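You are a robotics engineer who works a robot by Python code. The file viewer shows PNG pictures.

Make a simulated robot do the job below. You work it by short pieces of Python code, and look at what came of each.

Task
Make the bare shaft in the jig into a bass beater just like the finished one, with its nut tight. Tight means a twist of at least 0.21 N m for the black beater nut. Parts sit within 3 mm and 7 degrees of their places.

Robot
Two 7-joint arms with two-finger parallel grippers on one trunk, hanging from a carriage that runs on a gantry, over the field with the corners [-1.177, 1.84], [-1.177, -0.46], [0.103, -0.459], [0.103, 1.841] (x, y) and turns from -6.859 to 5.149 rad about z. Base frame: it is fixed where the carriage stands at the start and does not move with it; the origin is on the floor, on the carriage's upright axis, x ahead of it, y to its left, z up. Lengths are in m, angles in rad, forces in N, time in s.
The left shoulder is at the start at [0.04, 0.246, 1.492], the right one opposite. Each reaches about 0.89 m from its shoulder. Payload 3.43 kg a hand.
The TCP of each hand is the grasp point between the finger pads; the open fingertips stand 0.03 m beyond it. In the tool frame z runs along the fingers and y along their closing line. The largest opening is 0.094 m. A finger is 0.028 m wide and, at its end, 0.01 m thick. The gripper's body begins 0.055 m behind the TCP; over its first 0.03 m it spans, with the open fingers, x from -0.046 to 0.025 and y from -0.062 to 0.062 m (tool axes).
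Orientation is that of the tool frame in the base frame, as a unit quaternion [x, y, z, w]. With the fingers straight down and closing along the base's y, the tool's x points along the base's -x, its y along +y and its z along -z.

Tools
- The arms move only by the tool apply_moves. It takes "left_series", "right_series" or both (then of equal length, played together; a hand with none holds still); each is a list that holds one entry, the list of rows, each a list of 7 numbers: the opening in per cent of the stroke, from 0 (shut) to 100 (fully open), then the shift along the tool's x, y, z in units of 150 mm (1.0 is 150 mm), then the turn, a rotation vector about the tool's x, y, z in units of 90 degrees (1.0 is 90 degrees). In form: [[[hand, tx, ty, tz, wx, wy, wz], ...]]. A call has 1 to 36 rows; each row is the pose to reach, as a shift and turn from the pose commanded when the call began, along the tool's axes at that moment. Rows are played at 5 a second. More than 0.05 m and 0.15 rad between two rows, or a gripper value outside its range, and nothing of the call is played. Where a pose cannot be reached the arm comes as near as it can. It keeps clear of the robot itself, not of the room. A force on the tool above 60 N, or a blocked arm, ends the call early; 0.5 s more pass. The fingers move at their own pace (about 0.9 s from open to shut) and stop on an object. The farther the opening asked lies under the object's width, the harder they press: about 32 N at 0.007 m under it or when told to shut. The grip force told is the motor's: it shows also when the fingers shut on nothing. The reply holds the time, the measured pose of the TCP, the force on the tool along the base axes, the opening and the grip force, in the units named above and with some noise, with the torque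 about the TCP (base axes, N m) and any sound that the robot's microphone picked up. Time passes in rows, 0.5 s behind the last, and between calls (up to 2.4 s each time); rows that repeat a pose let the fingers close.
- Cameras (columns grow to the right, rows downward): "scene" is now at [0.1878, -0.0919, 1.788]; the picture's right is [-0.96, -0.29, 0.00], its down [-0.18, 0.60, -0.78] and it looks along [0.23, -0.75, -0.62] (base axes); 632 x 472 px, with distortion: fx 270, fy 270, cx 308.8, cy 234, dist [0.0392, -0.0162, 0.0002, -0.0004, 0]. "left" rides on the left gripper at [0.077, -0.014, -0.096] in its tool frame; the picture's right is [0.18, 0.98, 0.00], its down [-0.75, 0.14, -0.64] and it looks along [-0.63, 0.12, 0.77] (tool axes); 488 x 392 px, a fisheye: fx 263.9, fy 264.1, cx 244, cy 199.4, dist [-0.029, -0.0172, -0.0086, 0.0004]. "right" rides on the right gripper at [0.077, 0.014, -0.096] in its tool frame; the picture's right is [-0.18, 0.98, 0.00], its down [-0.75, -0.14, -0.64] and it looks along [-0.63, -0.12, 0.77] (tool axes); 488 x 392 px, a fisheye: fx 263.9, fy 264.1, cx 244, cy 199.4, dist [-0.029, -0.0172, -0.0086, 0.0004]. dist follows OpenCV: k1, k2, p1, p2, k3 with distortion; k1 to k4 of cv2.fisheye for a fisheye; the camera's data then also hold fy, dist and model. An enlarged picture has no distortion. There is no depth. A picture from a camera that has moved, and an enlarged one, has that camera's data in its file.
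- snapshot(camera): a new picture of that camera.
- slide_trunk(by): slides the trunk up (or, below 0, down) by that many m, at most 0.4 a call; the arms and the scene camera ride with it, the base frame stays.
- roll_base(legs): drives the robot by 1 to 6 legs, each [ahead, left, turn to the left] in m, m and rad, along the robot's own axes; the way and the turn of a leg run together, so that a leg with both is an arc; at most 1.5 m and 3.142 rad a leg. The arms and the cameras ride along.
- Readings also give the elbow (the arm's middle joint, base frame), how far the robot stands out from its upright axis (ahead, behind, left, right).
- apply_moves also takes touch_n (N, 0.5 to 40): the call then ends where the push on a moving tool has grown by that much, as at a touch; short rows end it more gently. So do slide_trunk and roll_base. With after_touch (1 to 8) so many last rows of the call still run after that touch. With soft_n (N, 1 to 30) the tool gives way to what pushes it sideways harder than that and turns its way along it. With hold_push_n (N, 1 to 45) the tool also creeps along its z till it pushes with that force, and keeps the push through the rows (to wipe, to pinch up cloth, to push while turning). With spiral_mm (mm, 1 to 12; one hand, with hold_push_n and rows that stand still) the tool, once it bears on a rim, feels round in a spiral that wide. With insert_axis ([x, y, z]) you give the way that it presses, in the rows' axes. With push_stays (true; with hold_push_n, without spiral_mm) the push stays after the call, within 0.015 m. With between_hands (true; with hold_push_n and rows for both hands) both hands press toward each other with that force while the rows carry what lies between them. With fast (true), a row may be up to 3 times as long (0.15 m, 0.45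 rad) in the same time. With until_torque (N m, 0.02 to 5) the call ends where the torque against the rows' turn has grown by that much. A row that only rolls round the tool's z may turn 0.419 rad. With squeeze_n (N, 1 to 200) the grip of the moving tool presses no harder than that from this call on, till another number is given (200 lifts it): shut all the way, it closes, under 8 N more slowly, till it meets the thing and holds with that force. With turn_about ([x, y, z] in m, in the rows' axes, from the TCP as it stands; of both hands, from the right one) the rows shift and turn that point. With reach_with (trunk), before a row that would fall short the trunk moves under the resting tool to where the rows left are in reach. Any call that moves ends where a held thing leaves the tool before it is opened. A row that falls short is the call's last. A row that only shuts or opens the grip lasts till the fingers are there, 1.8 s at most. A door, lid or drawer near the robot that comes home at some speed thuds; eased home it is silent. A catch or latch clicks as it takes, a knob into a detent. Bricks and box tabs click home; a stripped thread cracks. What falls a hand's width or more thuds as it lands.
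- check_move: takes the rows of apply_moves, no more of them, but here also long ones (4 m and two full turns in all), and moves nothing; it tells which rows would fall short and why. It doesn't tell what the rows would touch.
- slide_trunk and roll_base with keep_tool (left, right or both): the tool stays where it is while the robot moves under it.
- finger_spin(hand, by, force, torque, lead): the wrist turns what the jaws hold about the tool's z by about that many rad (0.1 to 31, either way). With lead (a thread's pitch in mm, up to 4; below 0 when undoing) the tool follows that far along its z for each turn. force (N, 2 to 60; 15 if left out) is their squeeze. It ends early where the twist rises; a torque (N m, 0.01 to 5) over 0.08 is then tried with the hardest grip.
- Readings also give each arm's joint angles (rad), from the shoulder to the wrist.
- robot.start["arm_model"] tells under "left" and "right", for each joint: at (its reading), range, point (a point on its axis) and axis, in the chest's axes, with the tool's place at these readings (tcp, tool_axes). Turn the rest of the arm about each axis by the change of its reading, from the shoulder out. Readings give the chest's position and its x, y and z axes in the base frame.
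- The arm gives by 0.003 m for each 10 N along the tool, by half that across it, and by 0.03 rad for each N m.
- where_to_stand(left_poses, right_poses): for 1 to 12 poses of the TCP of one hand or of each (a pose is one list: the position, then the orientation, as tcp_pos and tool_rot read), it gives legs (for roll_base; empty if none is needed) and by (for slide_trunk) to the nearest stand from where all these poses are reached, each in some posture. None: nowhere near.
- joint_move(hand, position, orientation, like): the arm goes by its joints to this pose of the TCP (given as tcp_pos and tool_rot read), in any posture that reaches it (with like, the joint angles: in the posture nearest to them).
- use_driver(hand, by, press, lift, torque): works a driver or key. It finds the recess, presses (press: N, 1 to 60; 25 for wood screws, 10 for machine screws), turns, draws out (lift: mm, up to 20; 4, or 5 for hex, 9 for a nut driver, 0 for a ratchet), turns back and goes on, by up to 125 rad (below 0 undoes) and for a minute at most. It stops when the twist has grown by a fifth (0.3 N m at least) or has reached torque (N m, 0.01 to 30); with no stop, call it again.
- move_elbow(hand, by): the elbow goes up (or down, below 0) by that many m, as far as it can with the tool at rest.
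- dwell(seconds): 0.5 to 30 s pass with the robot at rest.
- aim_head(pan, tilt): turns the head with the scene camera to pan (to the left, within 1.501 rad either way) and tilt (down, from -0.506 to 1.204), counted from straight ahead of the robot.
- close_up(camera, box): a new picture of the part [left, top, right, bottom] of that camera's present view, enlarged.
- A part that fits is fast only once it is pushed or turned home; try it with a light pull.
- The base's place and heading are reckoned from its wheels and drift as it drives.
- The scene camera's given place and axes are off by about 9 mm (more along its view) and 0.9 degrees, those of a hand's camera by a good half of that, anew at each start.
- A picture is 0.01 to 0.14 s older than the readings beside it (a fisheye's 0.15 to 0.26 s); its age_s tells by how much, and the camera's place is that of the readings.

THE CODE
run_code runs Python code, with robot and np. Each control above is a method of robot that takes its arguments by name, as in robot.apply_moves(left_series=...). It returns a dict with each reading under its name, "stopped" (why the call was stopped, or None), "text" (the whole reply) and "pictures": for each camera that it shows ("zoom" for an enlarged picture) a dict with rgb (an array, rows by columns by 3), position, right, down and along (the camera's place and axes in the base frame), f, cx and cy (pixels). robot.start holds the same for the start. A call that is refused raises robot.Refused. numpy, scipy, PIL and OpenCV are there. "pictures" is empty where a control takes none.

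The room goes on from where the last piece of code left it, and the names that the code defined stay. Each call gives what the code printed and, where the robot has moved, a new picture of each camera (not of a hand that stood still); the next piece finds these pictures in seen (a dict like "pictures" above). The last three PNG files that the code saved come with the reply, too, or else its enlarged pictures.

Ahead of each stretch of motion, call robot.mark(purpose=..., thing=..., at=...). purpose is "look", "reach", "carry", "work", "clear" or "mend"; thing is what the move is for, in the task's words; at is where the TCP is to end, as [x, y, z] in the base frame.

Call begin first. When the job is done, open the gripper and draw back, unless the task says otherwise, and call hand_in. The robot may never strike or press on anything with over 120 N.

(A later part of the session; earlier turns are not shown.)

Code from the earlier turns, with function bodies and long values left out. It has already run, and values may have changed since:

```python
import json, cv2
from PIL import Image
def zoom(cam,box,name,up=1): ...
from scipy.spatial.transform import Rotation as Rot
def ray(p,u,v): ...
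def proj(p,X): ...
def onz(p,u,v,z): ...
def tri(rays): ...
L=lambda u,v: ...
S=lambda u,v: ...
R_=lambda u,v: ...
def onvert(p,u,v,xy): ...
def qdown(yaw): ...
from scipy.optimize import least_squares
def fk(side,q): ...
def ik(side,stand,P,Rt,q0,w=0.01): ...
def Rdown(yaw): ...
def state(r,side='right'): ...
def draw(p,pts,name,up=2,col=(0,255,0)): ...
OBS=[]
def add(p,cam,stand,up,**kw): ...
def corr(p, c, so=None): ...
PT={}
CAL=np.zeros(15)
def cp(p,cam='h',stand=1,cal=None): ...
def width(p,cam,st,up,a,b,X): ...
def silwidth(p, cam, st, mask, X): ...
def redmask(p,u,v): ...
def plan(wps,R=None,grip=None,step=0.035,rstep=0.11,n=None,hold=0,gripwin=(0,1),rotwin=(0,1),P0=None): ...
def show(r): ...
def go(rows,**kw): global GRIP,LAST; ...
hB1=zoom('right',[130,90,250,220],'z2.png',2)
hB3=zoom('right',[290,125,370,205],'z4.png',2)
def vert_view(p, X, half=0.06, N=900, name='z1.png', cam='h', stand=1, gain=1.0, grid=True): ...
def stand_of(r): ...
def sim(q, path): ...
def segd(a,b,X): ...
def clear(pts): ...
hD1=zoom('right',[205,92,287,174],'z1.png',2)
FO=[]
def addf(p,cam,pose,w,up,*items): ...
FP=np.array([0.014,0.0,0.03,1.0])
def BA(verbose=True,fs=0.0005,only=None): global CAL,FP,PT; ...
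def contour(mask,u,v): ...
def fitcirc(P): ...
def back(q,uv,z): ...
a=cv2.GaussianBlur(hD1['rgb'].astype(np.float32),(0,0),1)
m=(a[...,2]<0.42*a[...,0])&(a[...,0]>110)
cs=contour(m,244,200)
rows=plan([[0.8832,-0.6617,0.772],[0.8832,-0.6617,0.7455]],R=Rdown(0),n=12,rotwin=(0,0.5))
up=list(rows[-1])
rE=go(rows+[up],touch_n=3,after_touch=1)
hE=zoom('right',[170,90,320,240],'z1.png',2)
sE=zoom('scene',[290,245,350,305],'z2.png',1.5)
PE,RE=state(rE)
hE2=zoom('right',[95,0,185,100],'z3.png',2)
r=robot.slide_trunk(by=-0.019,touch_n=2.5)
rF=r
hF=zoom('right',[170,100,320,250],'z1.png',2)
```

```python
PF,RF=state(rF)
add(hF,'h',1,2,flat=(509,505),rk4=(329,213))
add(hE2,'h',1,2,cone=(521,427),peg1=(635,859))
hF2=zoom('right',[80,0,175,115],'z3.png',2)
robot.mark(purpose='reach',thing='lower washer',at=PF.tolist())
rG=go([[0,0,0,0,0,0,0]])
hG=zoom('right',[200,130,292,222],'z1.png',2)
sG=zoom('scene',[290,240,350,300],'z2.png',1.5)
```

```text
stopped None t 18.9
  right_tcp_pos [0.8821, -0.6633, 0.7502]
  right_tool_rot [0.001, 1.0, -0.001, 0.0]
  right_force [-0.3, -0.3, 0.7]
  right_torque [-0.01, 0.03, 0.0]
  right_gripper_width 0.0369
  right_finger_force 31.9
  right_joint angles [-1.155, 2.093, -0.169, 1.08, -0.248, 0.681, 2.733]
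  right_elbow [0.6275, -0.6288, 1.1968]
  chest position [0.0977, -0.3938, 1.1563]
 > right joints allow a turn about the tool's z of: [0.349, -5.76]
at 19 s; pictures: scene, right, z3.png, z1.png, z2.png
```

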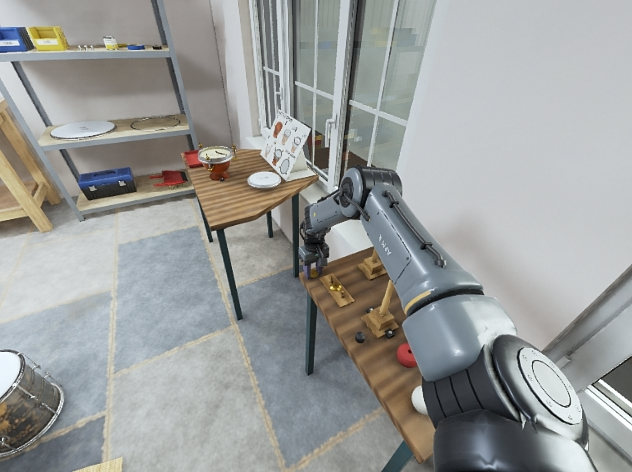

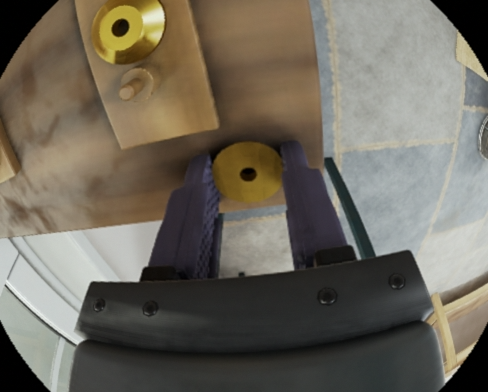

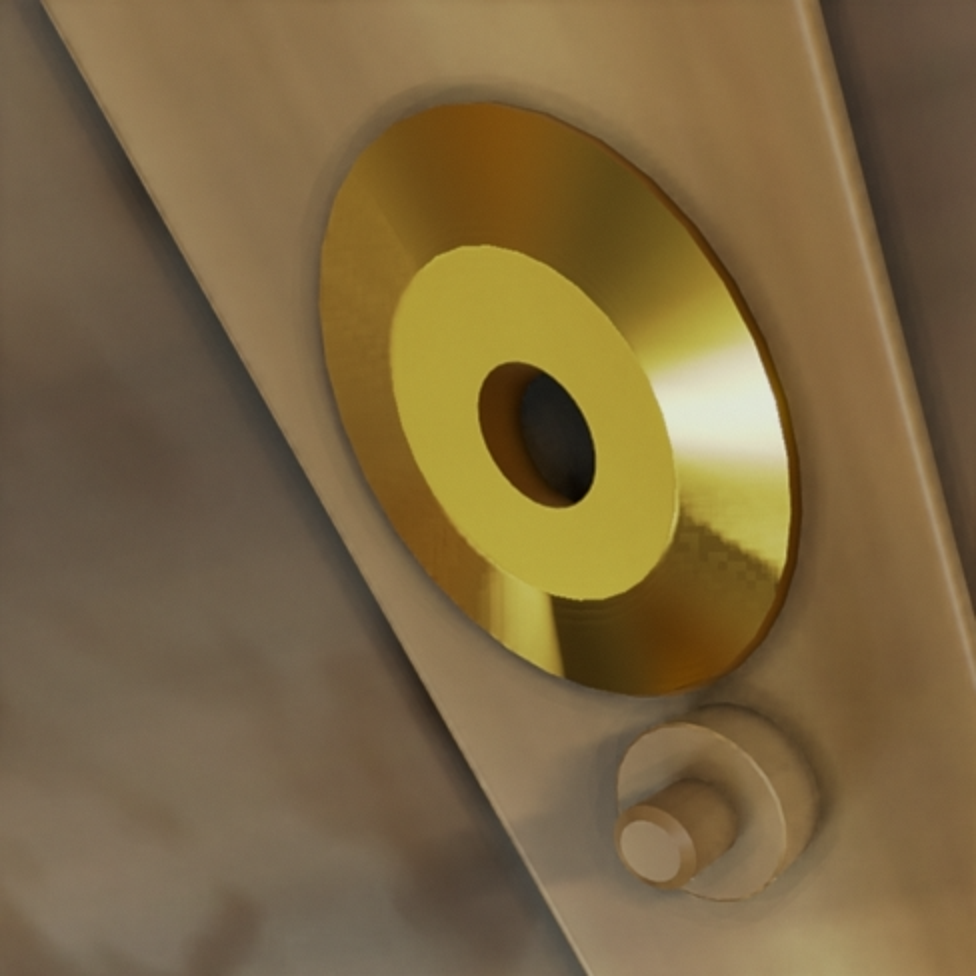

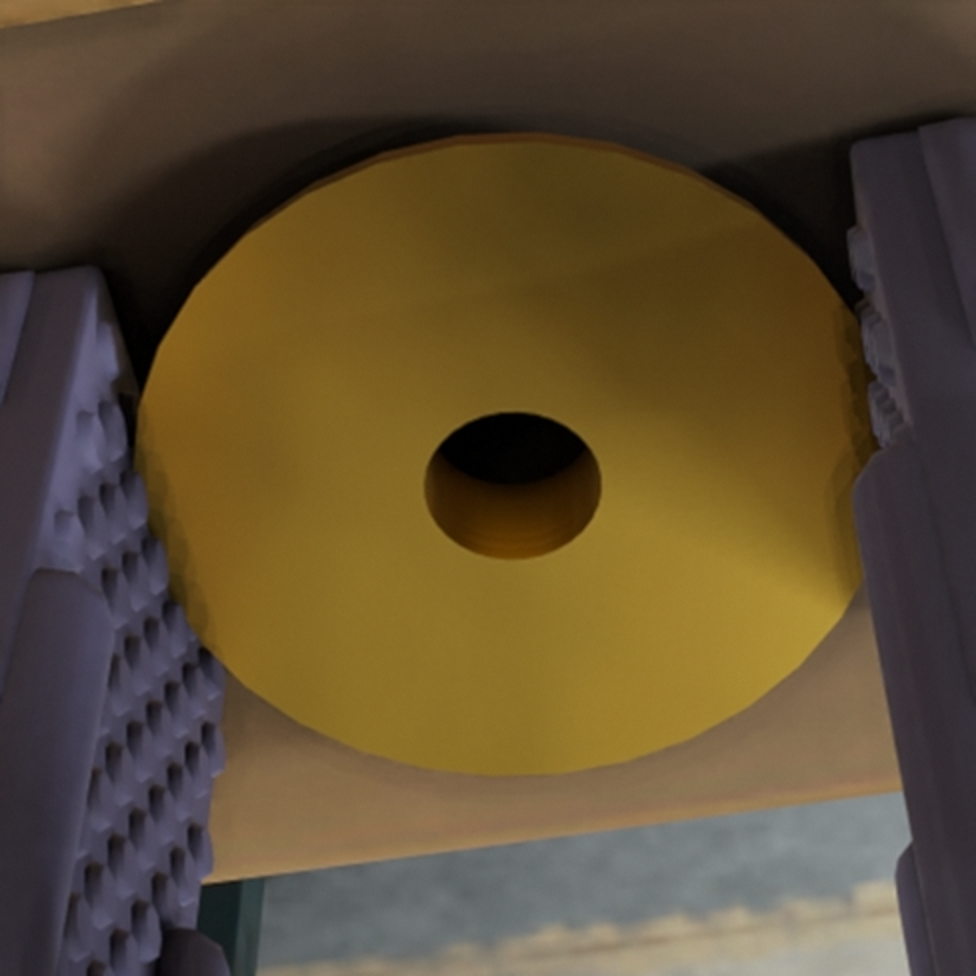

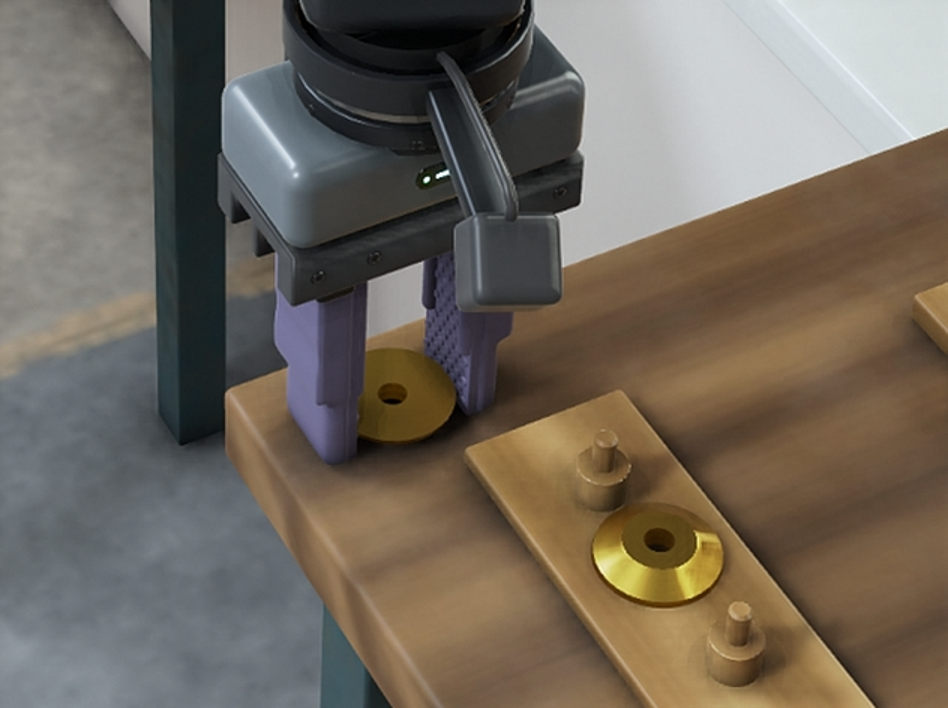

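```python
PG,RG=state(rG)
add(hF2,'h',1,2,cone=(537,435),peg1=(650,851))
addf(hG,'h',(PG,RG),0.0369,2,(1,-1,98,267),(1,1,851,146))
robot.mark(purpose='carry',thing='lower washer',at=[0.882,-0.663,0.86])
r=robot.slide_trunk(by=0.11);LAST=r;rH=r;show(r)
hH=zoom('right',[200,130,292,222],'z1.png',2)
rows=plan([[0.79,-0.69,1.0],[0.66,-0.738,1.08]],R=Rdown(0))
print(len(rows),robot.check_move(right_series=[rows])['text'])
rows2=plan([[0.79,-0.69,1.0],[0.66,-0.738,1.08],[0.613,-0.748,1.07],[0.613,-0.748,0.955]],R=Rdown(0))
print(len(rows2),robot.check_move(right_series=[rows2])['text'])
```

```text
stopped None t 20.8
  right_tcp_pos [0.8817, -0.6621, 0.859]
  right_tool_rot [0.001, 1.0, -0.001, 0.0]
  right_force [-0.5, 0.2, -0.6]
  right_torque [-0.06, -0.03, -0.03]
  right_gripper_width 0.0369
  right_finger_force 32.5
  right_joint angles [-1.166, 2.093, -0.162, 1.077, -0.243, 0.679, 2.738]
  right_elbow [0.6278, -0.6278, 1.3028]
  chest position [0.0985, -0.3928, 1.2674]
13 every row is in reach
20 every row is in reach
at 21 s; pictures: scene, right, left, z1.png
```

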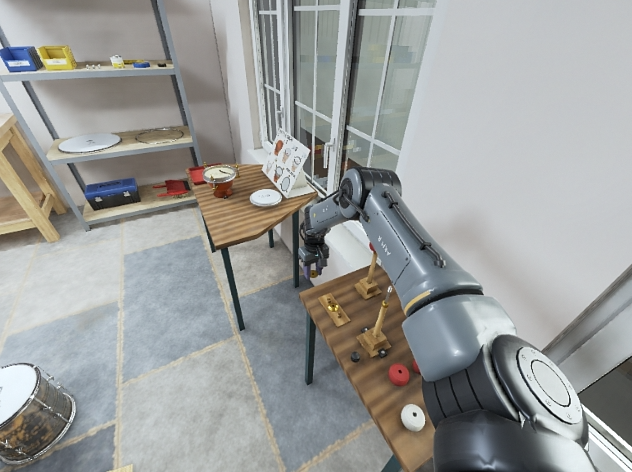

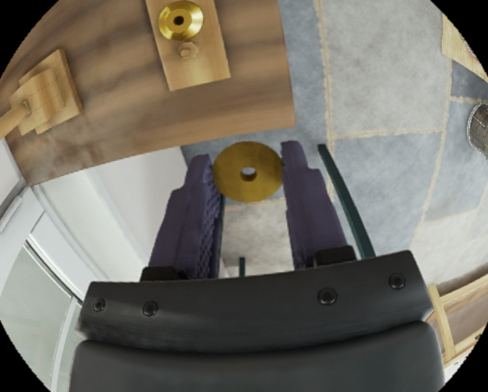

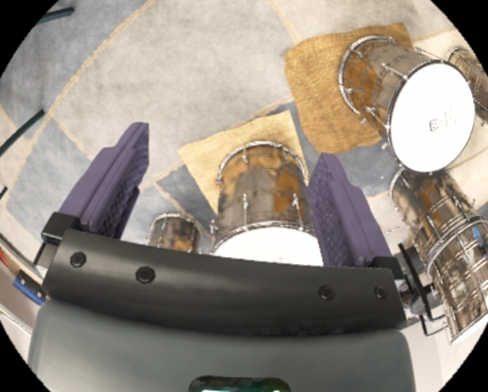

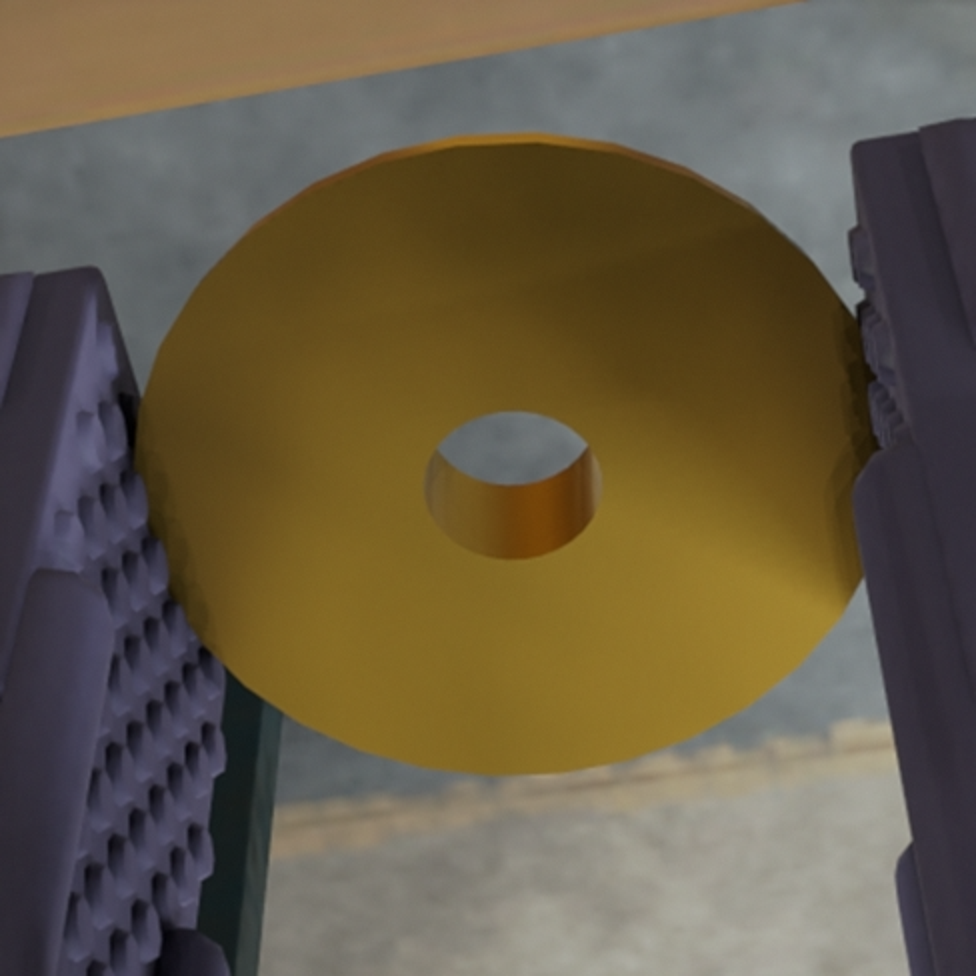

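```python
hH2=zoom('right',[140,0,240,100],'a1.png',2)
sH=zoom('scene',[350,275,410,365],'a2.png',1.5)
robot.mark(purpose='carry',thing='lower washer',at=[0.66,-0.738,1.08])
rI=go(rows)
hI=zoom('right',[150,0,290,140],'z1.png',2)
```

```text
stopped None t 23.9
  right_tcp_pos [0.6593, -0.7404, 1.0805]
  right_tool_rot [0.001, 1.0, -0.001, 0.0]
  right_force [0.6, -0.5, -1.4]
  right_torque [0.02, -0.01, -0.01]
  right_gripper_width 0.0369
  right_finger_force 31.6
  right_joint angles [0.464, 2.463, -1.129, 2.04, -0.824, 0.496, 2.34]
  right_elbow [0.4054, -0.772, 1.4946]
  chest position [0.0987, -0.3927, 1.2673]
 > right joints allow a turn about the tool's z of: [0.698, -5.411]
at 24 s; pictures: scene, right, a1.png, a2.png, z1.png
```

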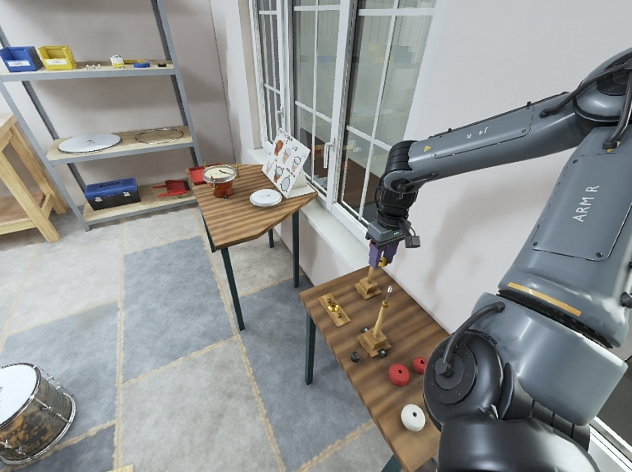

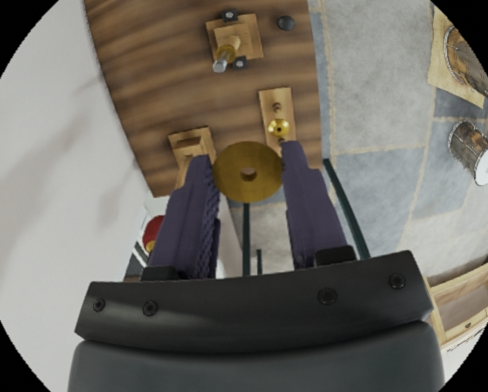

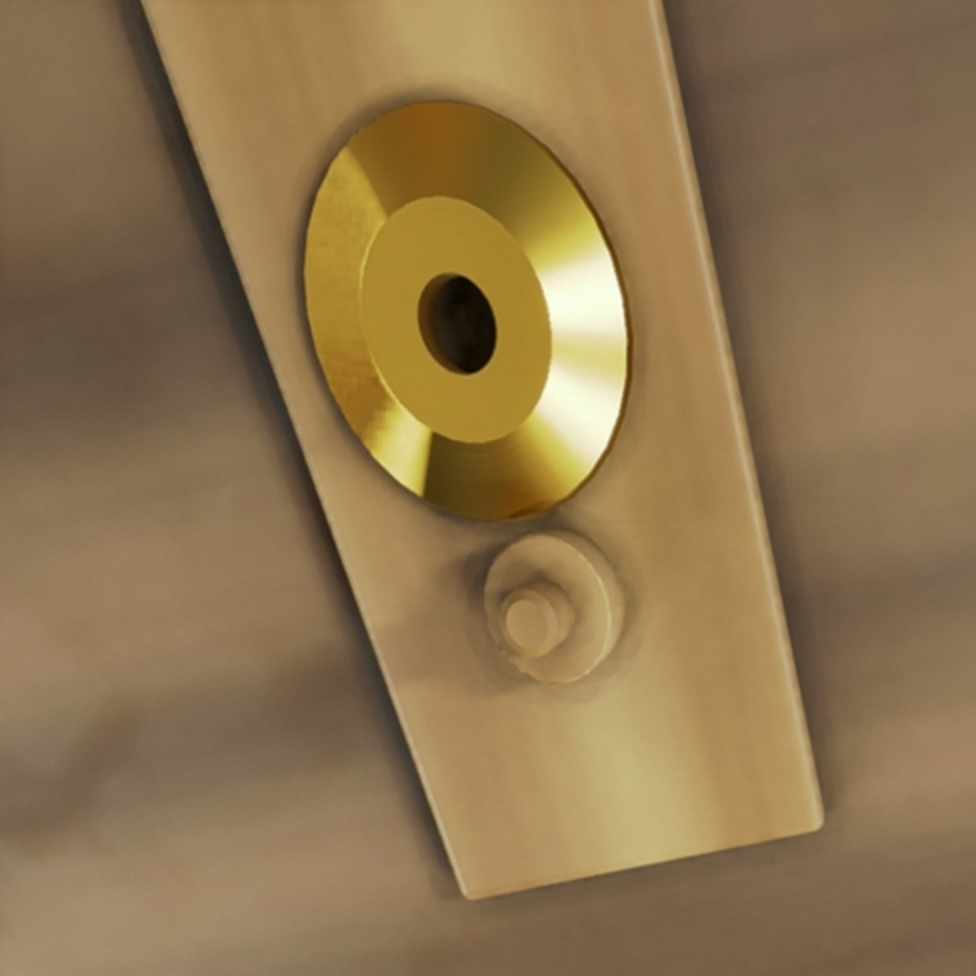

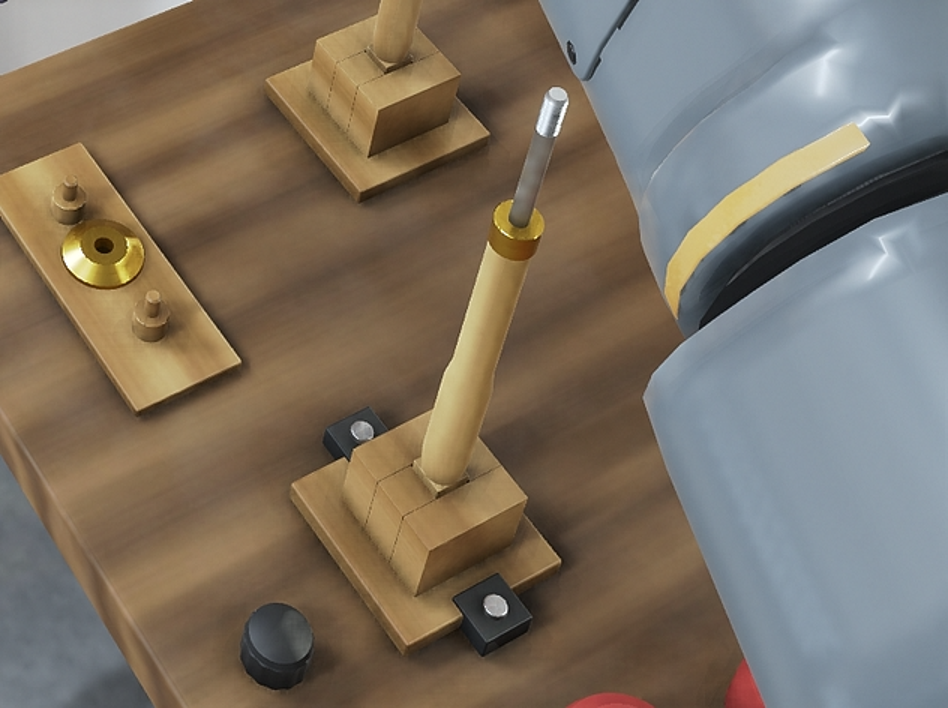

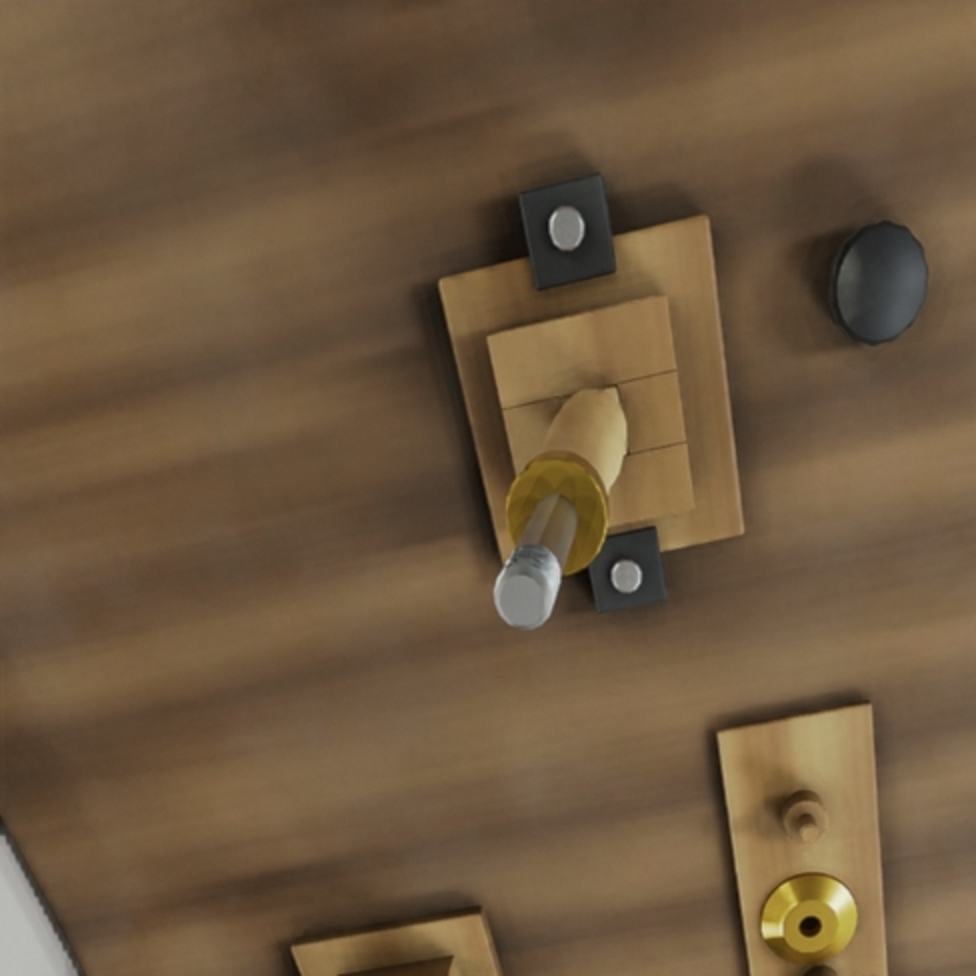

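```python
add(hH2,'h',1,2,cone=(457,324),peg1=(528,623),rk1=(467,896),rk4=(821,826))
add(sH,'s',1,1.5,pin=(557,94),collar=(519,219),boltf=(362,430),boltn=(496,605),cone=(103,245),nut=(278,633))
add(hI,'h',1,2,pin=(523,600),collar=(556,517),boltn=(566,228),boltf=(626,576),nut=(880,283),cone=(809,926),rk2=(719,733),rk3=(869,705))
BA()
hI1=zoom('right',[182,20,264,102],'z1.png',2)
sI=zoom('scene',[358,245,418,305],'z2.png',1.5)
```

```text
cal [-0.0033 -0.0037 -0.0008  0.0044 -0.0022 -0.0038 -0.003   0.0119 -0.0112  0.0099  0.0153 -0.0127 -0.0007  0.0065 -0.0054] 
sd [0.0002 0.0007 0.0011 0.0009 0.0009 0.0008 0.0013 0.0015 0.0016 0.0014 0.0014 0.0012 0.002  0.002  0.0028] 
finger [0.0139 0.0011 0.0297 1.0189] [0.0002 0.0005 0.001  0.0157]
rms 1.3774352114888602 fingers [ 0.5  0.1  0.6  0.8  0.7  0.4  0.7 -0.7 -0.1  0.4 -1.5  0.4 -0.8  0.3 -0.3 -0.1 -0.2 -0.3  0.  -0.3  0.  -1.9  0.3 -0.5 -0.4 -0.9 -0.4 -0.8 -0.2
 -1.4 -0.4  0.1  0.4  0.  -0.  -0.1 -1.4  0.1 -0.2 -0.3]
big [ 0.4904 -0.7412  0.7596] [0.0004 0.0012 0.0021] [1.2, 0.8, 0.4, 1.7]
boltf [ 0.6563 -0.7508  0.7311] [0.0005 0.0006 0.0016] [0.2, 0.6, 0.3, 0.9, 0.9, 1.2, 0.4, 0.8]
boltn [ 0.5673 -0.7502  0.7311] [0.0004 0.0005 0.0014] [0.4, 0.5, 1.3, 0.5, 0.7, 0.5, 1.7]
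collar [ 0.6112 -0.7515  0.9277] [0.0006 0.0005 0.0018] [1.2, 0.6, 0.7, 0.4, 0.4]
cone [ 0.7891 -0.7012  0.7347] [0.0005 0.0004 0.0014] [0.6, 0.2, 0.8, 1.1, 2.2, 0.5, 12.7, 0.5, 0.3, 0.6, 1.5, 3.1, 0.6, 2.9]
fintop [ 0.7999 -0.8698  1.0077] [0.0012 0.0019 0.0012] [0.2, 0.1, 0.0]
flat [ 0.8825 -0.6625  0.7257] [0.001  0.0004 0.0019] [0.6, 2.6, 1.4, 3.0, 0.3, 0.5, 0.4, 0.6, 1.9]
nut [ 0.5953 -0.6638  0.7365] [0.0004 0.0004 0.0016] [0.9, 1.7, 1.6, 1.8, 1.2, 1.3, 1.3]
peg1 [ 0.8183 -0.6997  0.7505] [0.0006 0.0008 0.002 ] [0.5, 1.8, 8.1, 0.4, 7.2, 0.5, 1.3, 3.2, 4.3]
peg2 [ 0.7472 -0.6996  0.7471] [0.0018 0.002  0.0042] [0.3, 0.4, 0.4, 0.6, 0.6]
pin [ 0.6116 -0.7516  0.995 ] [0.0006 0.0005 0.0017] [0.8, 1.1, 1.3, 0.5, 1.4, 0.5, 0.9]
rk1 [ 0.8525 -0.7271  0.7244] [0.001  0.0009 0.0021] [0.4, 0.7, 0.3, 4.4, 0.5, 0.9, 4.8]
rk2 [ 0.7142 -0.7277  0.722 ] [0.0007 0.0007 0.0018] [0.6, 0.1, 0.4, 0.9, 0.8, 0.5, 0.3]
rk3 [ 0.7146 -0.6727  0.7206] [0.0008 0.0005 0.0019] [0.4, 0.7, 1.2, 2.8, 0.1, 0.4, 0.5]
rk4 [ 0.8526 -0.672   0.7246] [0.0008 0.0004 0.0018] [0.2, 1.3, 2.2, 4.5, 0.4, 0.3, 0.8, 0.3, 1.7, 3.8]
small [ 0.48   -0.8187  0.7613] [0.0014 0.0024 0.0029] [0.1, 0.2]
white [ 0.3897 -0.698   0.7604] [0.0012 0.0019 0.0032] [0.1, 0.2]
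at 24 s; pictures: z1.png, z2.png
```

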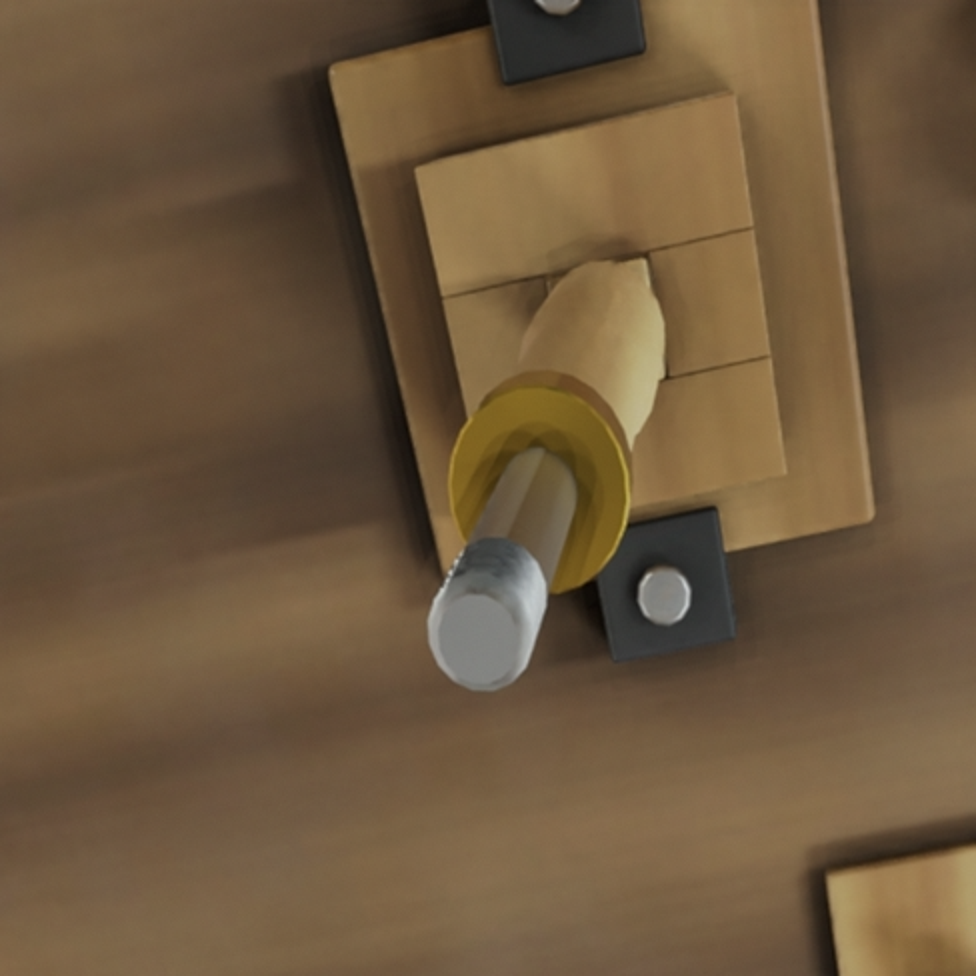

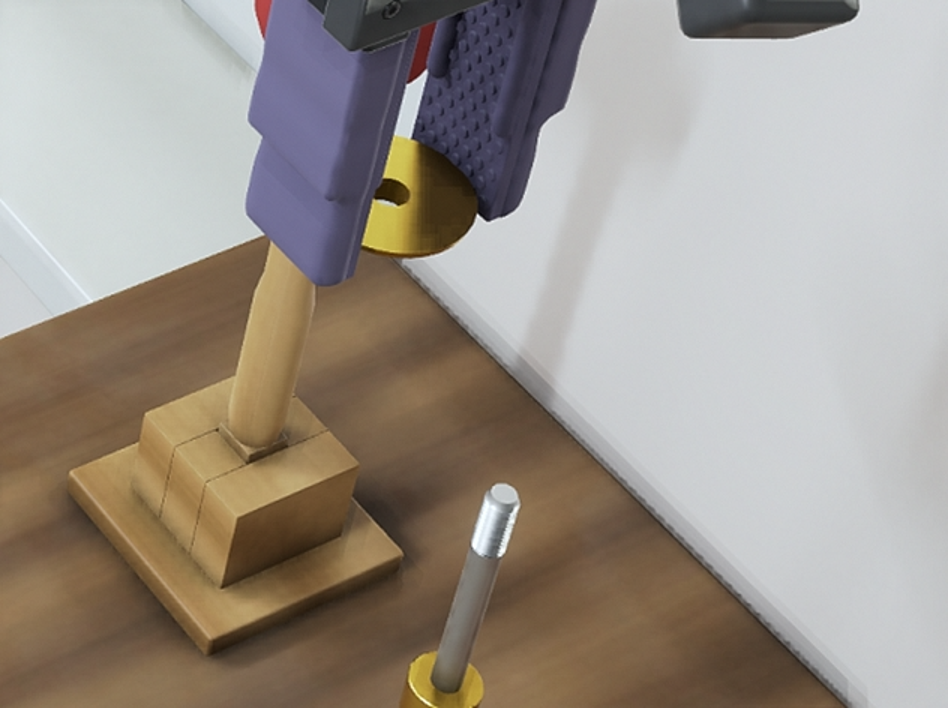

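```python
PI_,RI=state(rI)
add(hI1,'h',1,2,pin=(478,638))
add(sI,'s',1,1.5,pin=(503,494))
addf(sI,'s',(PI_,RI),0.0369,1.5,(1,-1,489,221),(1,1,353,276))
HO=[] # held points: name, picture, cam, pose, pixel
def addh(n,p,cam,pose,up,u,v): HO.append((n,p,cam,pose,((u+.5)/up-.5,(v+.5)/up-.5)))
addh('w1',hG,'h',(PG,RG),2,513,485)
addh('w1',sG,'s',(PG,RG),1.5,392,393)
addh('w1',sI,'s',(PI_,RI),1.5,391,192)
HP={'w1':np.array([0,0,0.023])}
HZ={'w1':(0.0233,0.0007)}
ZP={'flat':(0.7273,0.0007)}
def vkey(p,cam): return (cam,)+tuple(np.round(p['position'],4))
VC={}
def camM(p):
    M=np.stack([p['right'],p['down'],p['along']],1);U,_,Vt=np.linalg.svd(M);return U@Vt
def BA(only=None,verbose=True):
    global CAL,PT,FP,VC,HP
    names=sorted({o[0] for o in OBS if sum(o2[0]==o[0] for o2 in OBS)>1});hn=sorted(HP)
    obs=[o for o in OBS if o[0] in names]
    X0=[PT[n] if n in PT else tri([ray(cp(o[1],o[2],o[3]),*o[4]) for o in obs if o[0]==n])[0] for n in names]
    keys=sorted({vkey(o[1],o[2]) for o in obs})
    ALL=[(o[1],o[2],o[3],o[4]) for o in obs]+[(o[0],o[1],1,o[6]) for o in FO]+[(o[1],o[2],1,o[4]) for o in HO]
    pos=np.array([a[0]['position'] for a in ALL]);M=np.array([camM(a[0]) for a in ALL])
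    xy=np.array([[(a[3][0]-a[0]['cx'])/a[0]['f'],(a[3][1]-a[0]['cy'])/a[0]['f'],1] for a in ALL]);xy/=np.linalg.norm(xy,axis=1)[:,None]
    ish=np.array([a[1]=='h' for a in ALL]);st0=np.array([a[2]==0 for a in ALL])
    no=len(obs);vi=np.array([keys.index(vkey(o[1],o[2])) for o in obs]);pi=np.array([names.index(o[0]) for o in obs])
    tP=np.array([o[2][0] for o in FO]+[o[3][0] for o in HO]);tR=np.array([o[2][1] for o in FO]+[o[3][1] for o in HO])
    fsx=np.array([o[3] for o in FO]);fsy=np.array([o[4] for o in FO]);fw=np.array([o[5] for o in FO]);hi=np.array([hn.index(o[0]) for o in HO])
    vs=np.array([[.0006]*3+[.003]*3 if k[0]=='h' else [.0006]*3+[.0006]*3 for k in keys])
    n1=19+3*len(names);n2=n1+3*len(hn)
    def res(x):
        cal=x[:15];fp=x[15:19];X=x[19:n1].reshape(-1,3);H=x[n1:n2].reshape(-1,3);V=x[n2:].reshape(-1,6)
        c=np.where(ish[:,None],cal[:6],cal[6:12]).copy();c[:no]+=V[vi]
        o=pos+np.einsum('nij,nj->ni',M,c[:,:3]);d=np.einsum('nij,nj->ni',M,Rot.from_rotvec(c[:,3:]).apply(xy))
        Rz=Rot.from_euler('z',cal[14]).as_matrix()
        o[st0]=o[st0]@Rz.T+[cal[12],cal[13],0];d[st0]=d[st0]@Rz.T
        T=np.vstack([np.stack([fsx*fp[0],fsy*(fw/2+fp[1]),fp[2]+0*fw],1),H[hi]])
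        W=np.vstack([X[pi],tP+np.einsum('nij,nj->ni',tR,T)])
        v=W-o;dist=np.linalg.norm(v,axis=1)
        sg=0.0001+0.0005*dist; sg[no:]=np.where(ish[no:],0.0003,0.0009)
        e=np.cross(v,d)/sg[:,None]
        pr=[(X[names.index(n)][2]-z)/s for n,(z,s) in ZP.items()]+[(H[hn.index(n)][2]-z)/s for n,(z,s) in HZ.items()]
        return np.r_[e.ravel(),(V/vs).ravel(),cal[:3]/0.003,cal[3:6]/0.006,cal[6:9]/0.007,cal[9:12]/0.01,cal[12:15]/[0.006,0.006,0.01],(fp-[0.014,0,0.03,1])/[0.002,0.005,0.0005,0.2],pr,H[:,1]/0.001]
    x0=np.r_[CAL,FP,np.ravel(X0),np.ravel([HP[n] for n in hn]),np.ravel([VC.get(k,np.zeros(6)) for k in keys])]
    s=least_squares(res,x0,x_scale=0.001,loss='soft_l1',f_scale=2,max_nfev=60)
    x=s.x;CAL=x[:15];FP=x[15:19];PT=dict(zip(names,x[19:n1].reshape(-1,3)));HP=dict(zip(hn,x[n1:n2].reshape(-1,3)));VC=dict(zip(keys,x[n2:].reshape(-1,6)))
    sd=np.sqrt(np.diag(np.linalg.inv(s.jac.T@s.jac)));r=res(x);e=np.linalg.norm(r[:3*len(ALL)].reshape(-1,3),axis=1)
    if verbose:
        print('cal',CAL,'\nsd',sd[:15],'\nfinger',FP,'rms',np.sqrt(np.mean(r**2)).round(2),'tool obs',e[no:].round(1));print('held',HP,sd[n1:n2])
        for i,n in enumerate(names):
            if only is None or n in only: print(n,PT[n],sd[19+3*i:22+3*i],e[:no][pi==i].round(1))
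        if only is None:
            for k in keys: print(k[0],np.array(k[1:]),VC[k])
BA()
```

```text
cal [-0.0031 -0.0038  0.0015  0.0067 -0.0029 -0.0057 -0.0004  0.0108 -0.0043  0.0077  0.0126 -0.014  -0.0005  0.0028 -0.0019] 
sd [0.0003 0.0004 0.0007 0.0021 0.002  0.0018 0.0014 0.0013 0.0015 0.0014 0.0016 0.0017 0.0016 0.0021 0.002 ] 
finger [0.0137 0.0012 0.0298 1.    ] rms 0.56 tool obs [1.  1.8 1.5 1.1 0.6 2.2 1.  0.3 0.7 0.7 1.4 0.2 1.5 1.  2.  0.6 0.5 0.4 2.3 0.3 0.2 0.3 0.1 0.8 0.5]
held {'w1': array([0.001 , 0.0004, 0.0232])} [0.0006 0.0003 0.0006]
big [ 0.4922 -0.7418  0.7604] [0.0007 0.001  0.0017] [0.3 0.6 0.8 1. ]
boltf [ 0.6567 -0.7491  0.7351] [0.0006 0.0006 0.0012] [0.2 0.3 0.8 0.3 0.5 1.2 0.2 0.2]
boltn [ 0.5689 -0.7495  0.734 ] [0.0006 0.0007 0.0013] [0.5 0.8 1.1 0.6 0.5 0.8 0.8]
collar [ 0.6124 -0.75    0.9294] [0.0006 0.0006 0.0011] [1.6 0.7 0.6 0.4 0.3]
cone [ 0.7904 -0.7012  0.7335] [0.0006 0.0004 0.0008] [0.1 0.3 0.5 2.7 0.9 0.4 0.7 0.4 0.3 0.6 0.4 0.2 0.3 0.2]
fintop [ 0.8003 -0.8679  1.0069] [0.001  0.0012 0.0009] [0.9 1.  0.1]
flat [ 0.8812 -0.6624  0.7271] [0.0006 0.0004 0.0006] [0.6 2.  1.4 0.2 1.1 0.7 0.2 0.4 0.5]
nut [ 0.5966 -0.6633  0.7394] [0.0006 0.0006 0.0012] [1.9 2.  2.6 0.3 2.3 1.7 0.5]
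peg1 [ 0.8189 -0.6992  0.7503] [0.0006 0.0005 0.0009] [0.2 2.8 1.7 0.4 0.9 0.6 0.7 0.5 0.4]
peg2 [ 0.7469 -0.6991  0.7495] [0.0011 0.0011 0.0022] [0.  0.6 0.4 0.6 0.5]
pin [ 0.6127 -0.7503  0.9966] [0.0006 0.0006 0.0011] [0.7 0.8 0.8 0.1 0.7 0.2 0.1 0.6 0.2]
rk1 [ 0.852  -0.7262  0.7263] [0.0007 0.0006 0.0012] [0.2 1.9 1.1 0.4 0.1 1.1 0.2]
rk2 [ 0.7135 -0.726   0.7265] [0.0007 0.0006 0.0012] [1.1 0.8 0.8 0.3 0.5 0.6 0.3]
rk3 [ 0.7141 -0.6716  0.7244] [0.0007 0.0005 0.0012] [0.8 2.2 1.5 1.9 0.6 0.2 0.7]
rk4 [ 0.8527 -0.6719  0.7248] [0.0006 0.0004 0.0009] [0.4 0.7 1.  0.5 0.6 0.2 0.7 0.2 0.3 0.3]
small [ 0.4829 -0.8201  0.76  ] [0.001  0.0016 0.0022] [0. 0.]
white [ 0.3926 -0.7002  0.7589] [0.001  0.0015 0.0025] [0.1 0.2]
h [ 0.2038 -0.3537  1.1648] [ 0.     -0.0001 -0.     -0.0005  0.      0.0014]
h [ 0.4945 -0.4944  1.1648] [-0.      0.0004 -0.0002  0.0004 -0.0006 -0.0024]
h [ 0.5841 -0.7253  1.1774] [ 0.0009  0.0003  0.0004 -0.0005  0.0043  0.0003]
h [ 0.6421 -0.5635  1.0461] [-0.0002  0.0002  0.0003 -0.0005 -0.0025 -0.0013]
h [ 0.8052 -0.6473  0.9561] [ 0.0005  0.0003  0.0002 -0.0021  0.0022  0.0014]
h [ 0.8054 -0.6466  0.8624] [-0.0001 -0.0005  0.0007 -0.0002 -0.0008  0.0006]
h [ 0.806  -0.6475  0.8461] [ 0.0004  0.     -0.0001 -0.0006  0.001   0.0004]
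h [ 0.8088 -0.6466  0.896 ] [-0.0007 -0.0001 -0.0018  0.0024 -0.0032 -0.001 ]
s [ 0.1878 -0.0919  1.788 ] [-0.     -0.0001 -0.     -0.     -0.0001  0.    ]
s [ 0.2951 -0.3235  1.788 ] [ 0.0003  0.0001 -0.0002 -0.0001  0.0002 -0.0001]
s [ 0.2952 -0.324   1.5631] [ 0.0001  0.0002  0.     -0.0001  0.0001 -0.0001]
s [ 0.2953 -0.3239  1.4684] [-0.0001 -0.0001  0.      0.0001 -0.0001 -0.    ]
s [ 0.2954 -0.3239  1.4676] [-0.      0.0001  0.     -0.0001 -0.      0.    ]
s [ 0.2954 -0.3239  1.4688] [-0.      0.0001  0.0001  0.0001  0.      0.0001]
s [ 0.2954 -0.3239  1.563 ] [ 0.0002  0.0001 -0.0001 -0.0001  0.0001 -0.    ]
s [ 0.2954 -0.3239  1.7897] [ 0.0005 -0.     -0.0001 -0.      0.0004 -0.0001]
at 24 s; pictures: none, as the robot has not moved
```

```python
def move(rows,**kw):
    t=robot.check_move(right_series=[rows])['text']
    if 'every row is in reach' not in t:
        print('NOT PLAYED:',t);return None
    return go(rows,**kw)
robot.mark(purpose='carry',thing='lower washer',at=[0.6137,-0.7515,1.067])
rJ=move(plan([[0.6137,-0.7515,1.067]],R=Rdown(0),n=4))
hJ=zoom('right',[203,105,291,193],'z1.png',2)
sJ=zoom('scene',[365,250,425,310],'z2.png',1.5)
```

```text
stopped None t 25.3
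  right_tcp_pos [0.6137, -0.75, 1.067]
  right_tool_rot [0.001, 1.0, -0.001, 0.0]
  right_force [0.0, 0.4, 0.1]
  right_torque [0.02, 0.03, -0.02]
  right_gripper_width 0.0369
  right_finger_force 32.1
  right_joint angles [0.696, 2.494, -1.241, 2.154, -0.958, 0.393, 2.272]
  right_elbow [0.3576, -0.8088, 1.4681]
  chest position [0.0975, -0.3943, 1.2672]
 > right joints allow a turn about the tool's z of: [0.698, -5.236]
at 25 s; pictures: scene, right, z1.png, z2.png
```

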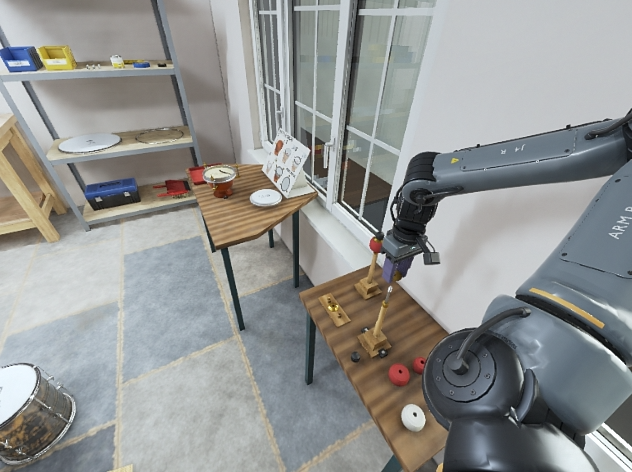

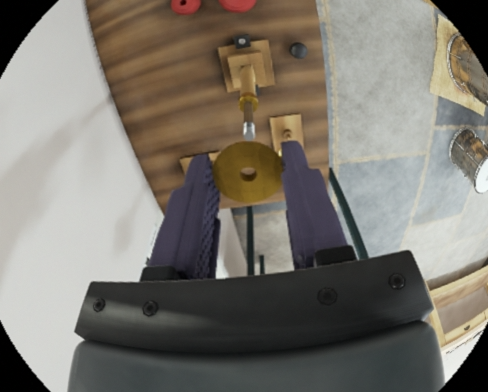

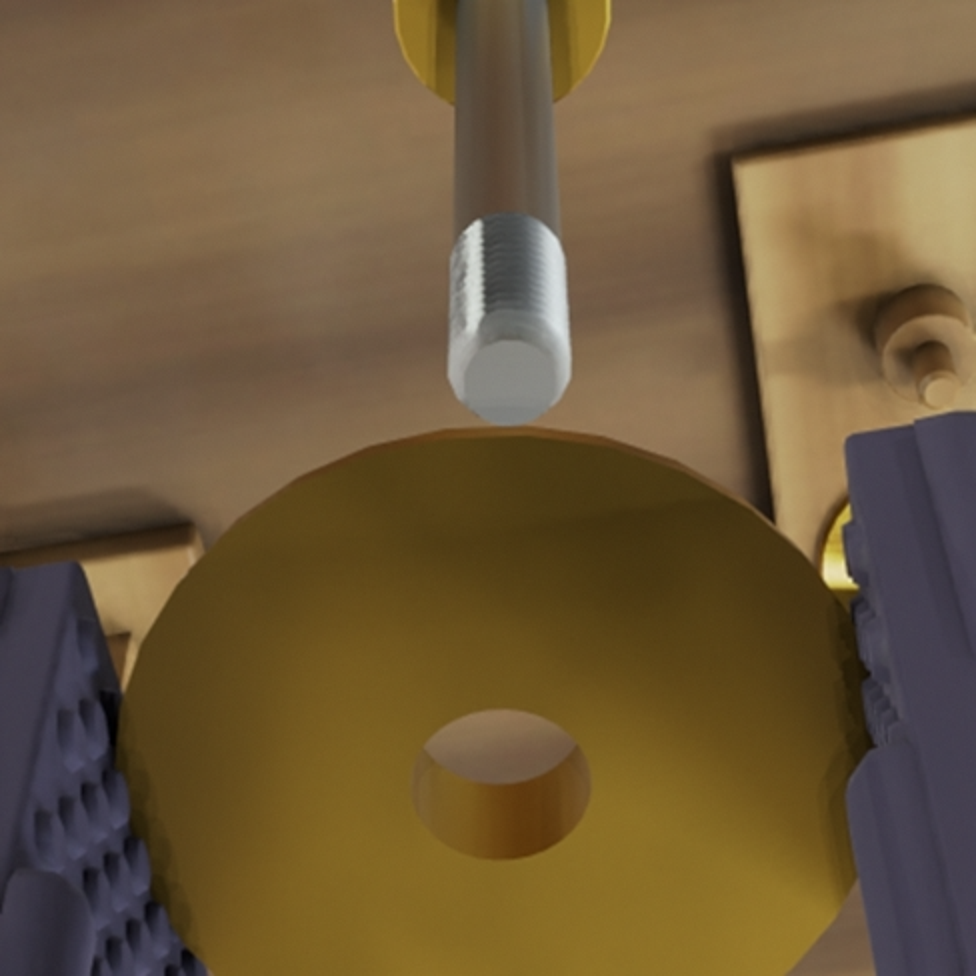

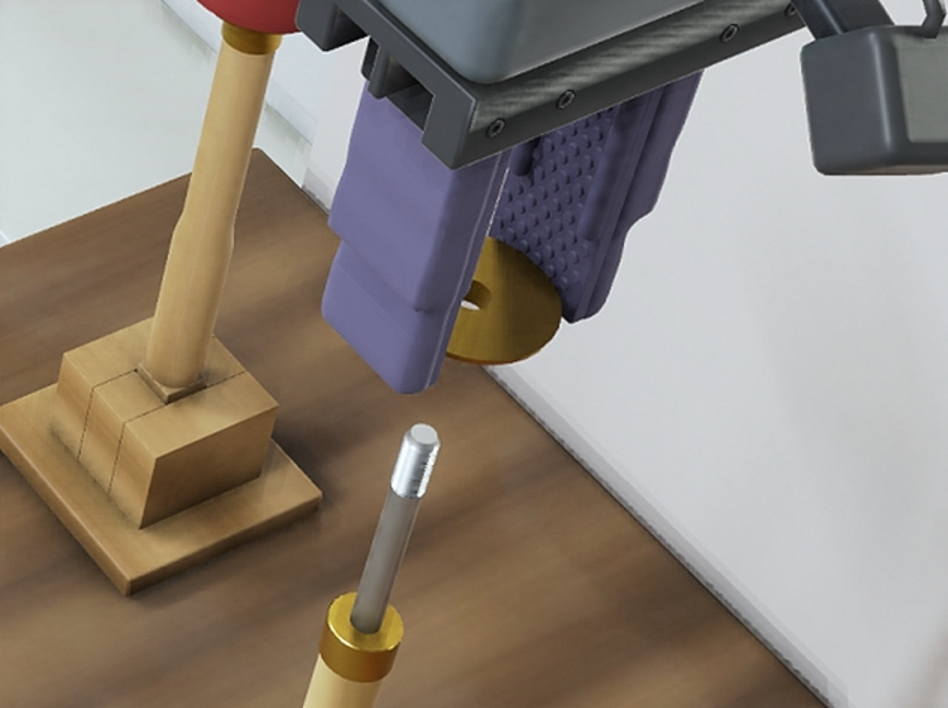

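```python
PJ,RJ=state(rJ)
hJ2=zoom('right',[205,0,325,120],'z3.png',2)
add(hJ,'h',1,2,pin=(510,381),rk2=(733,159),peg2=(938,389))
add(sJ,'s',1,1.5,pin=(423,434),collar=(365,623))
addh('w1',hJ,'h',(PJ,RJ),2,502,784)
addf(sJ,'s',(PJ,RJ),0.0369,1.5,(1,-1,573,323),(1,1,436,383))
BA(only=['pin','collar'])
def cv(p,cam):
    return corr(p,(CAL[:6] if cam=='h' else CAL[6:12])+VC.get(vkey(p,cam),0))
def uvs(up,u,v): return (u+.5)/up-.5,(v+.5)/up-.5
print('hole world',PJ+RJ@HP['w1'],'pin',PT['pin'])
print('hand: pin',onz(cv(hJ,'h'),*uvs(2,510,381),PT['pin'][2]),'hole',onz(cv(hJ,'h'),*uvs(2,502,784),PJ[2]-HP['w1'][2]))
# washer top outline in the scene picture
def overlay(p,cam,circles,name,up=3,crop=None,gain=1):
    q=cv(p,cam);im=np.array(Image.fromarray(p['rgb']).resize((int(p['rgb'].shape[1]*up),int(p['rgb'].shape[0]*up)),Image.BICUBIC))
    im=np.ascontiguousarray(np.clip(im*float(gain),0,255).astype(np.uint8))
    t=np.linspace(0,2*np.pi,40)
    for C,r_ in circles:
        uv=(proj(q,np.array(C)+r_*np.c_[np.cos(t),np.sin(t),0*t])+.5)*up-.5
        for u,v in uv: cv2.circle(im,(int(round(u)),int(round(v))),1,(0,255,0),-1)
    if crop: im=im[int(crop[1]*up):int(crop[3]*up),int(crop[0]*up):int(crop[2]*up)]
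    Image.fromarray(im).save(name)
C=PJ+RJ@HP['w1']
overlay(sJ,'s',[(C,0.0192),(C,0.0047),(PT['pin'],0.003),(PT['collar'],0.009)],'z1.png',up=4,crop=(190,130,420,460))
```

```text
cal [-0.0032 -0.0039  0.0017  0.0062 -0.0024 -0.0059 -0.0009  0.0101 -0.0033  0.0069  0.013  -0.0143 -0.0001  0.0023 -0.0015] 
sd [0.0003 0.0004 0.0007 0.0019 0.0019 0.0018 0.0014 0.0013 0.0013 0.0013 0.0016 0.0016 0.0016 0.002  0.002 ] 
finger [0.0137 0.0012 0.0297 1.    ] rms 0.6 tool obs [0.9 1.7 1.6 1.  0.6 2.3 1.  0.3 0.7 0.9 1.1 0.3 1.5 0.9 2.  0.6 0.5 0.4 2.2 0.2 0.6 0.5 0.9 1.1 2.5 1.2 0.1 3.6]
held {'w1': array([ 0.0004, -0.0003,  0.0235])} [0.0006 0.0003 0.0006]
collar [ 0.6127 -0.7498  0.9298] [0.0006 0.0005 0.001 ] [1.5 0.8 0.6 0.5 0.3 0.4]
pin [ 0.6129 -0.7498  0.9975] [0.0006 0.0005 0.001 ] [0.9 0.8 0.3 0.2 0.6 0.2 0.3 0.8 0.2 0.8 0.3]
hole world [ 0.6133 -0.7503  1.0435] pin [ 0.6129 -0.7498  0.9975]
hand: pin [ 0.6131 -0.7498  0.9975] hole [ 0.6126 -0.7508  1.0435]
at 25 s; pictures: z3.png, z1.png
```

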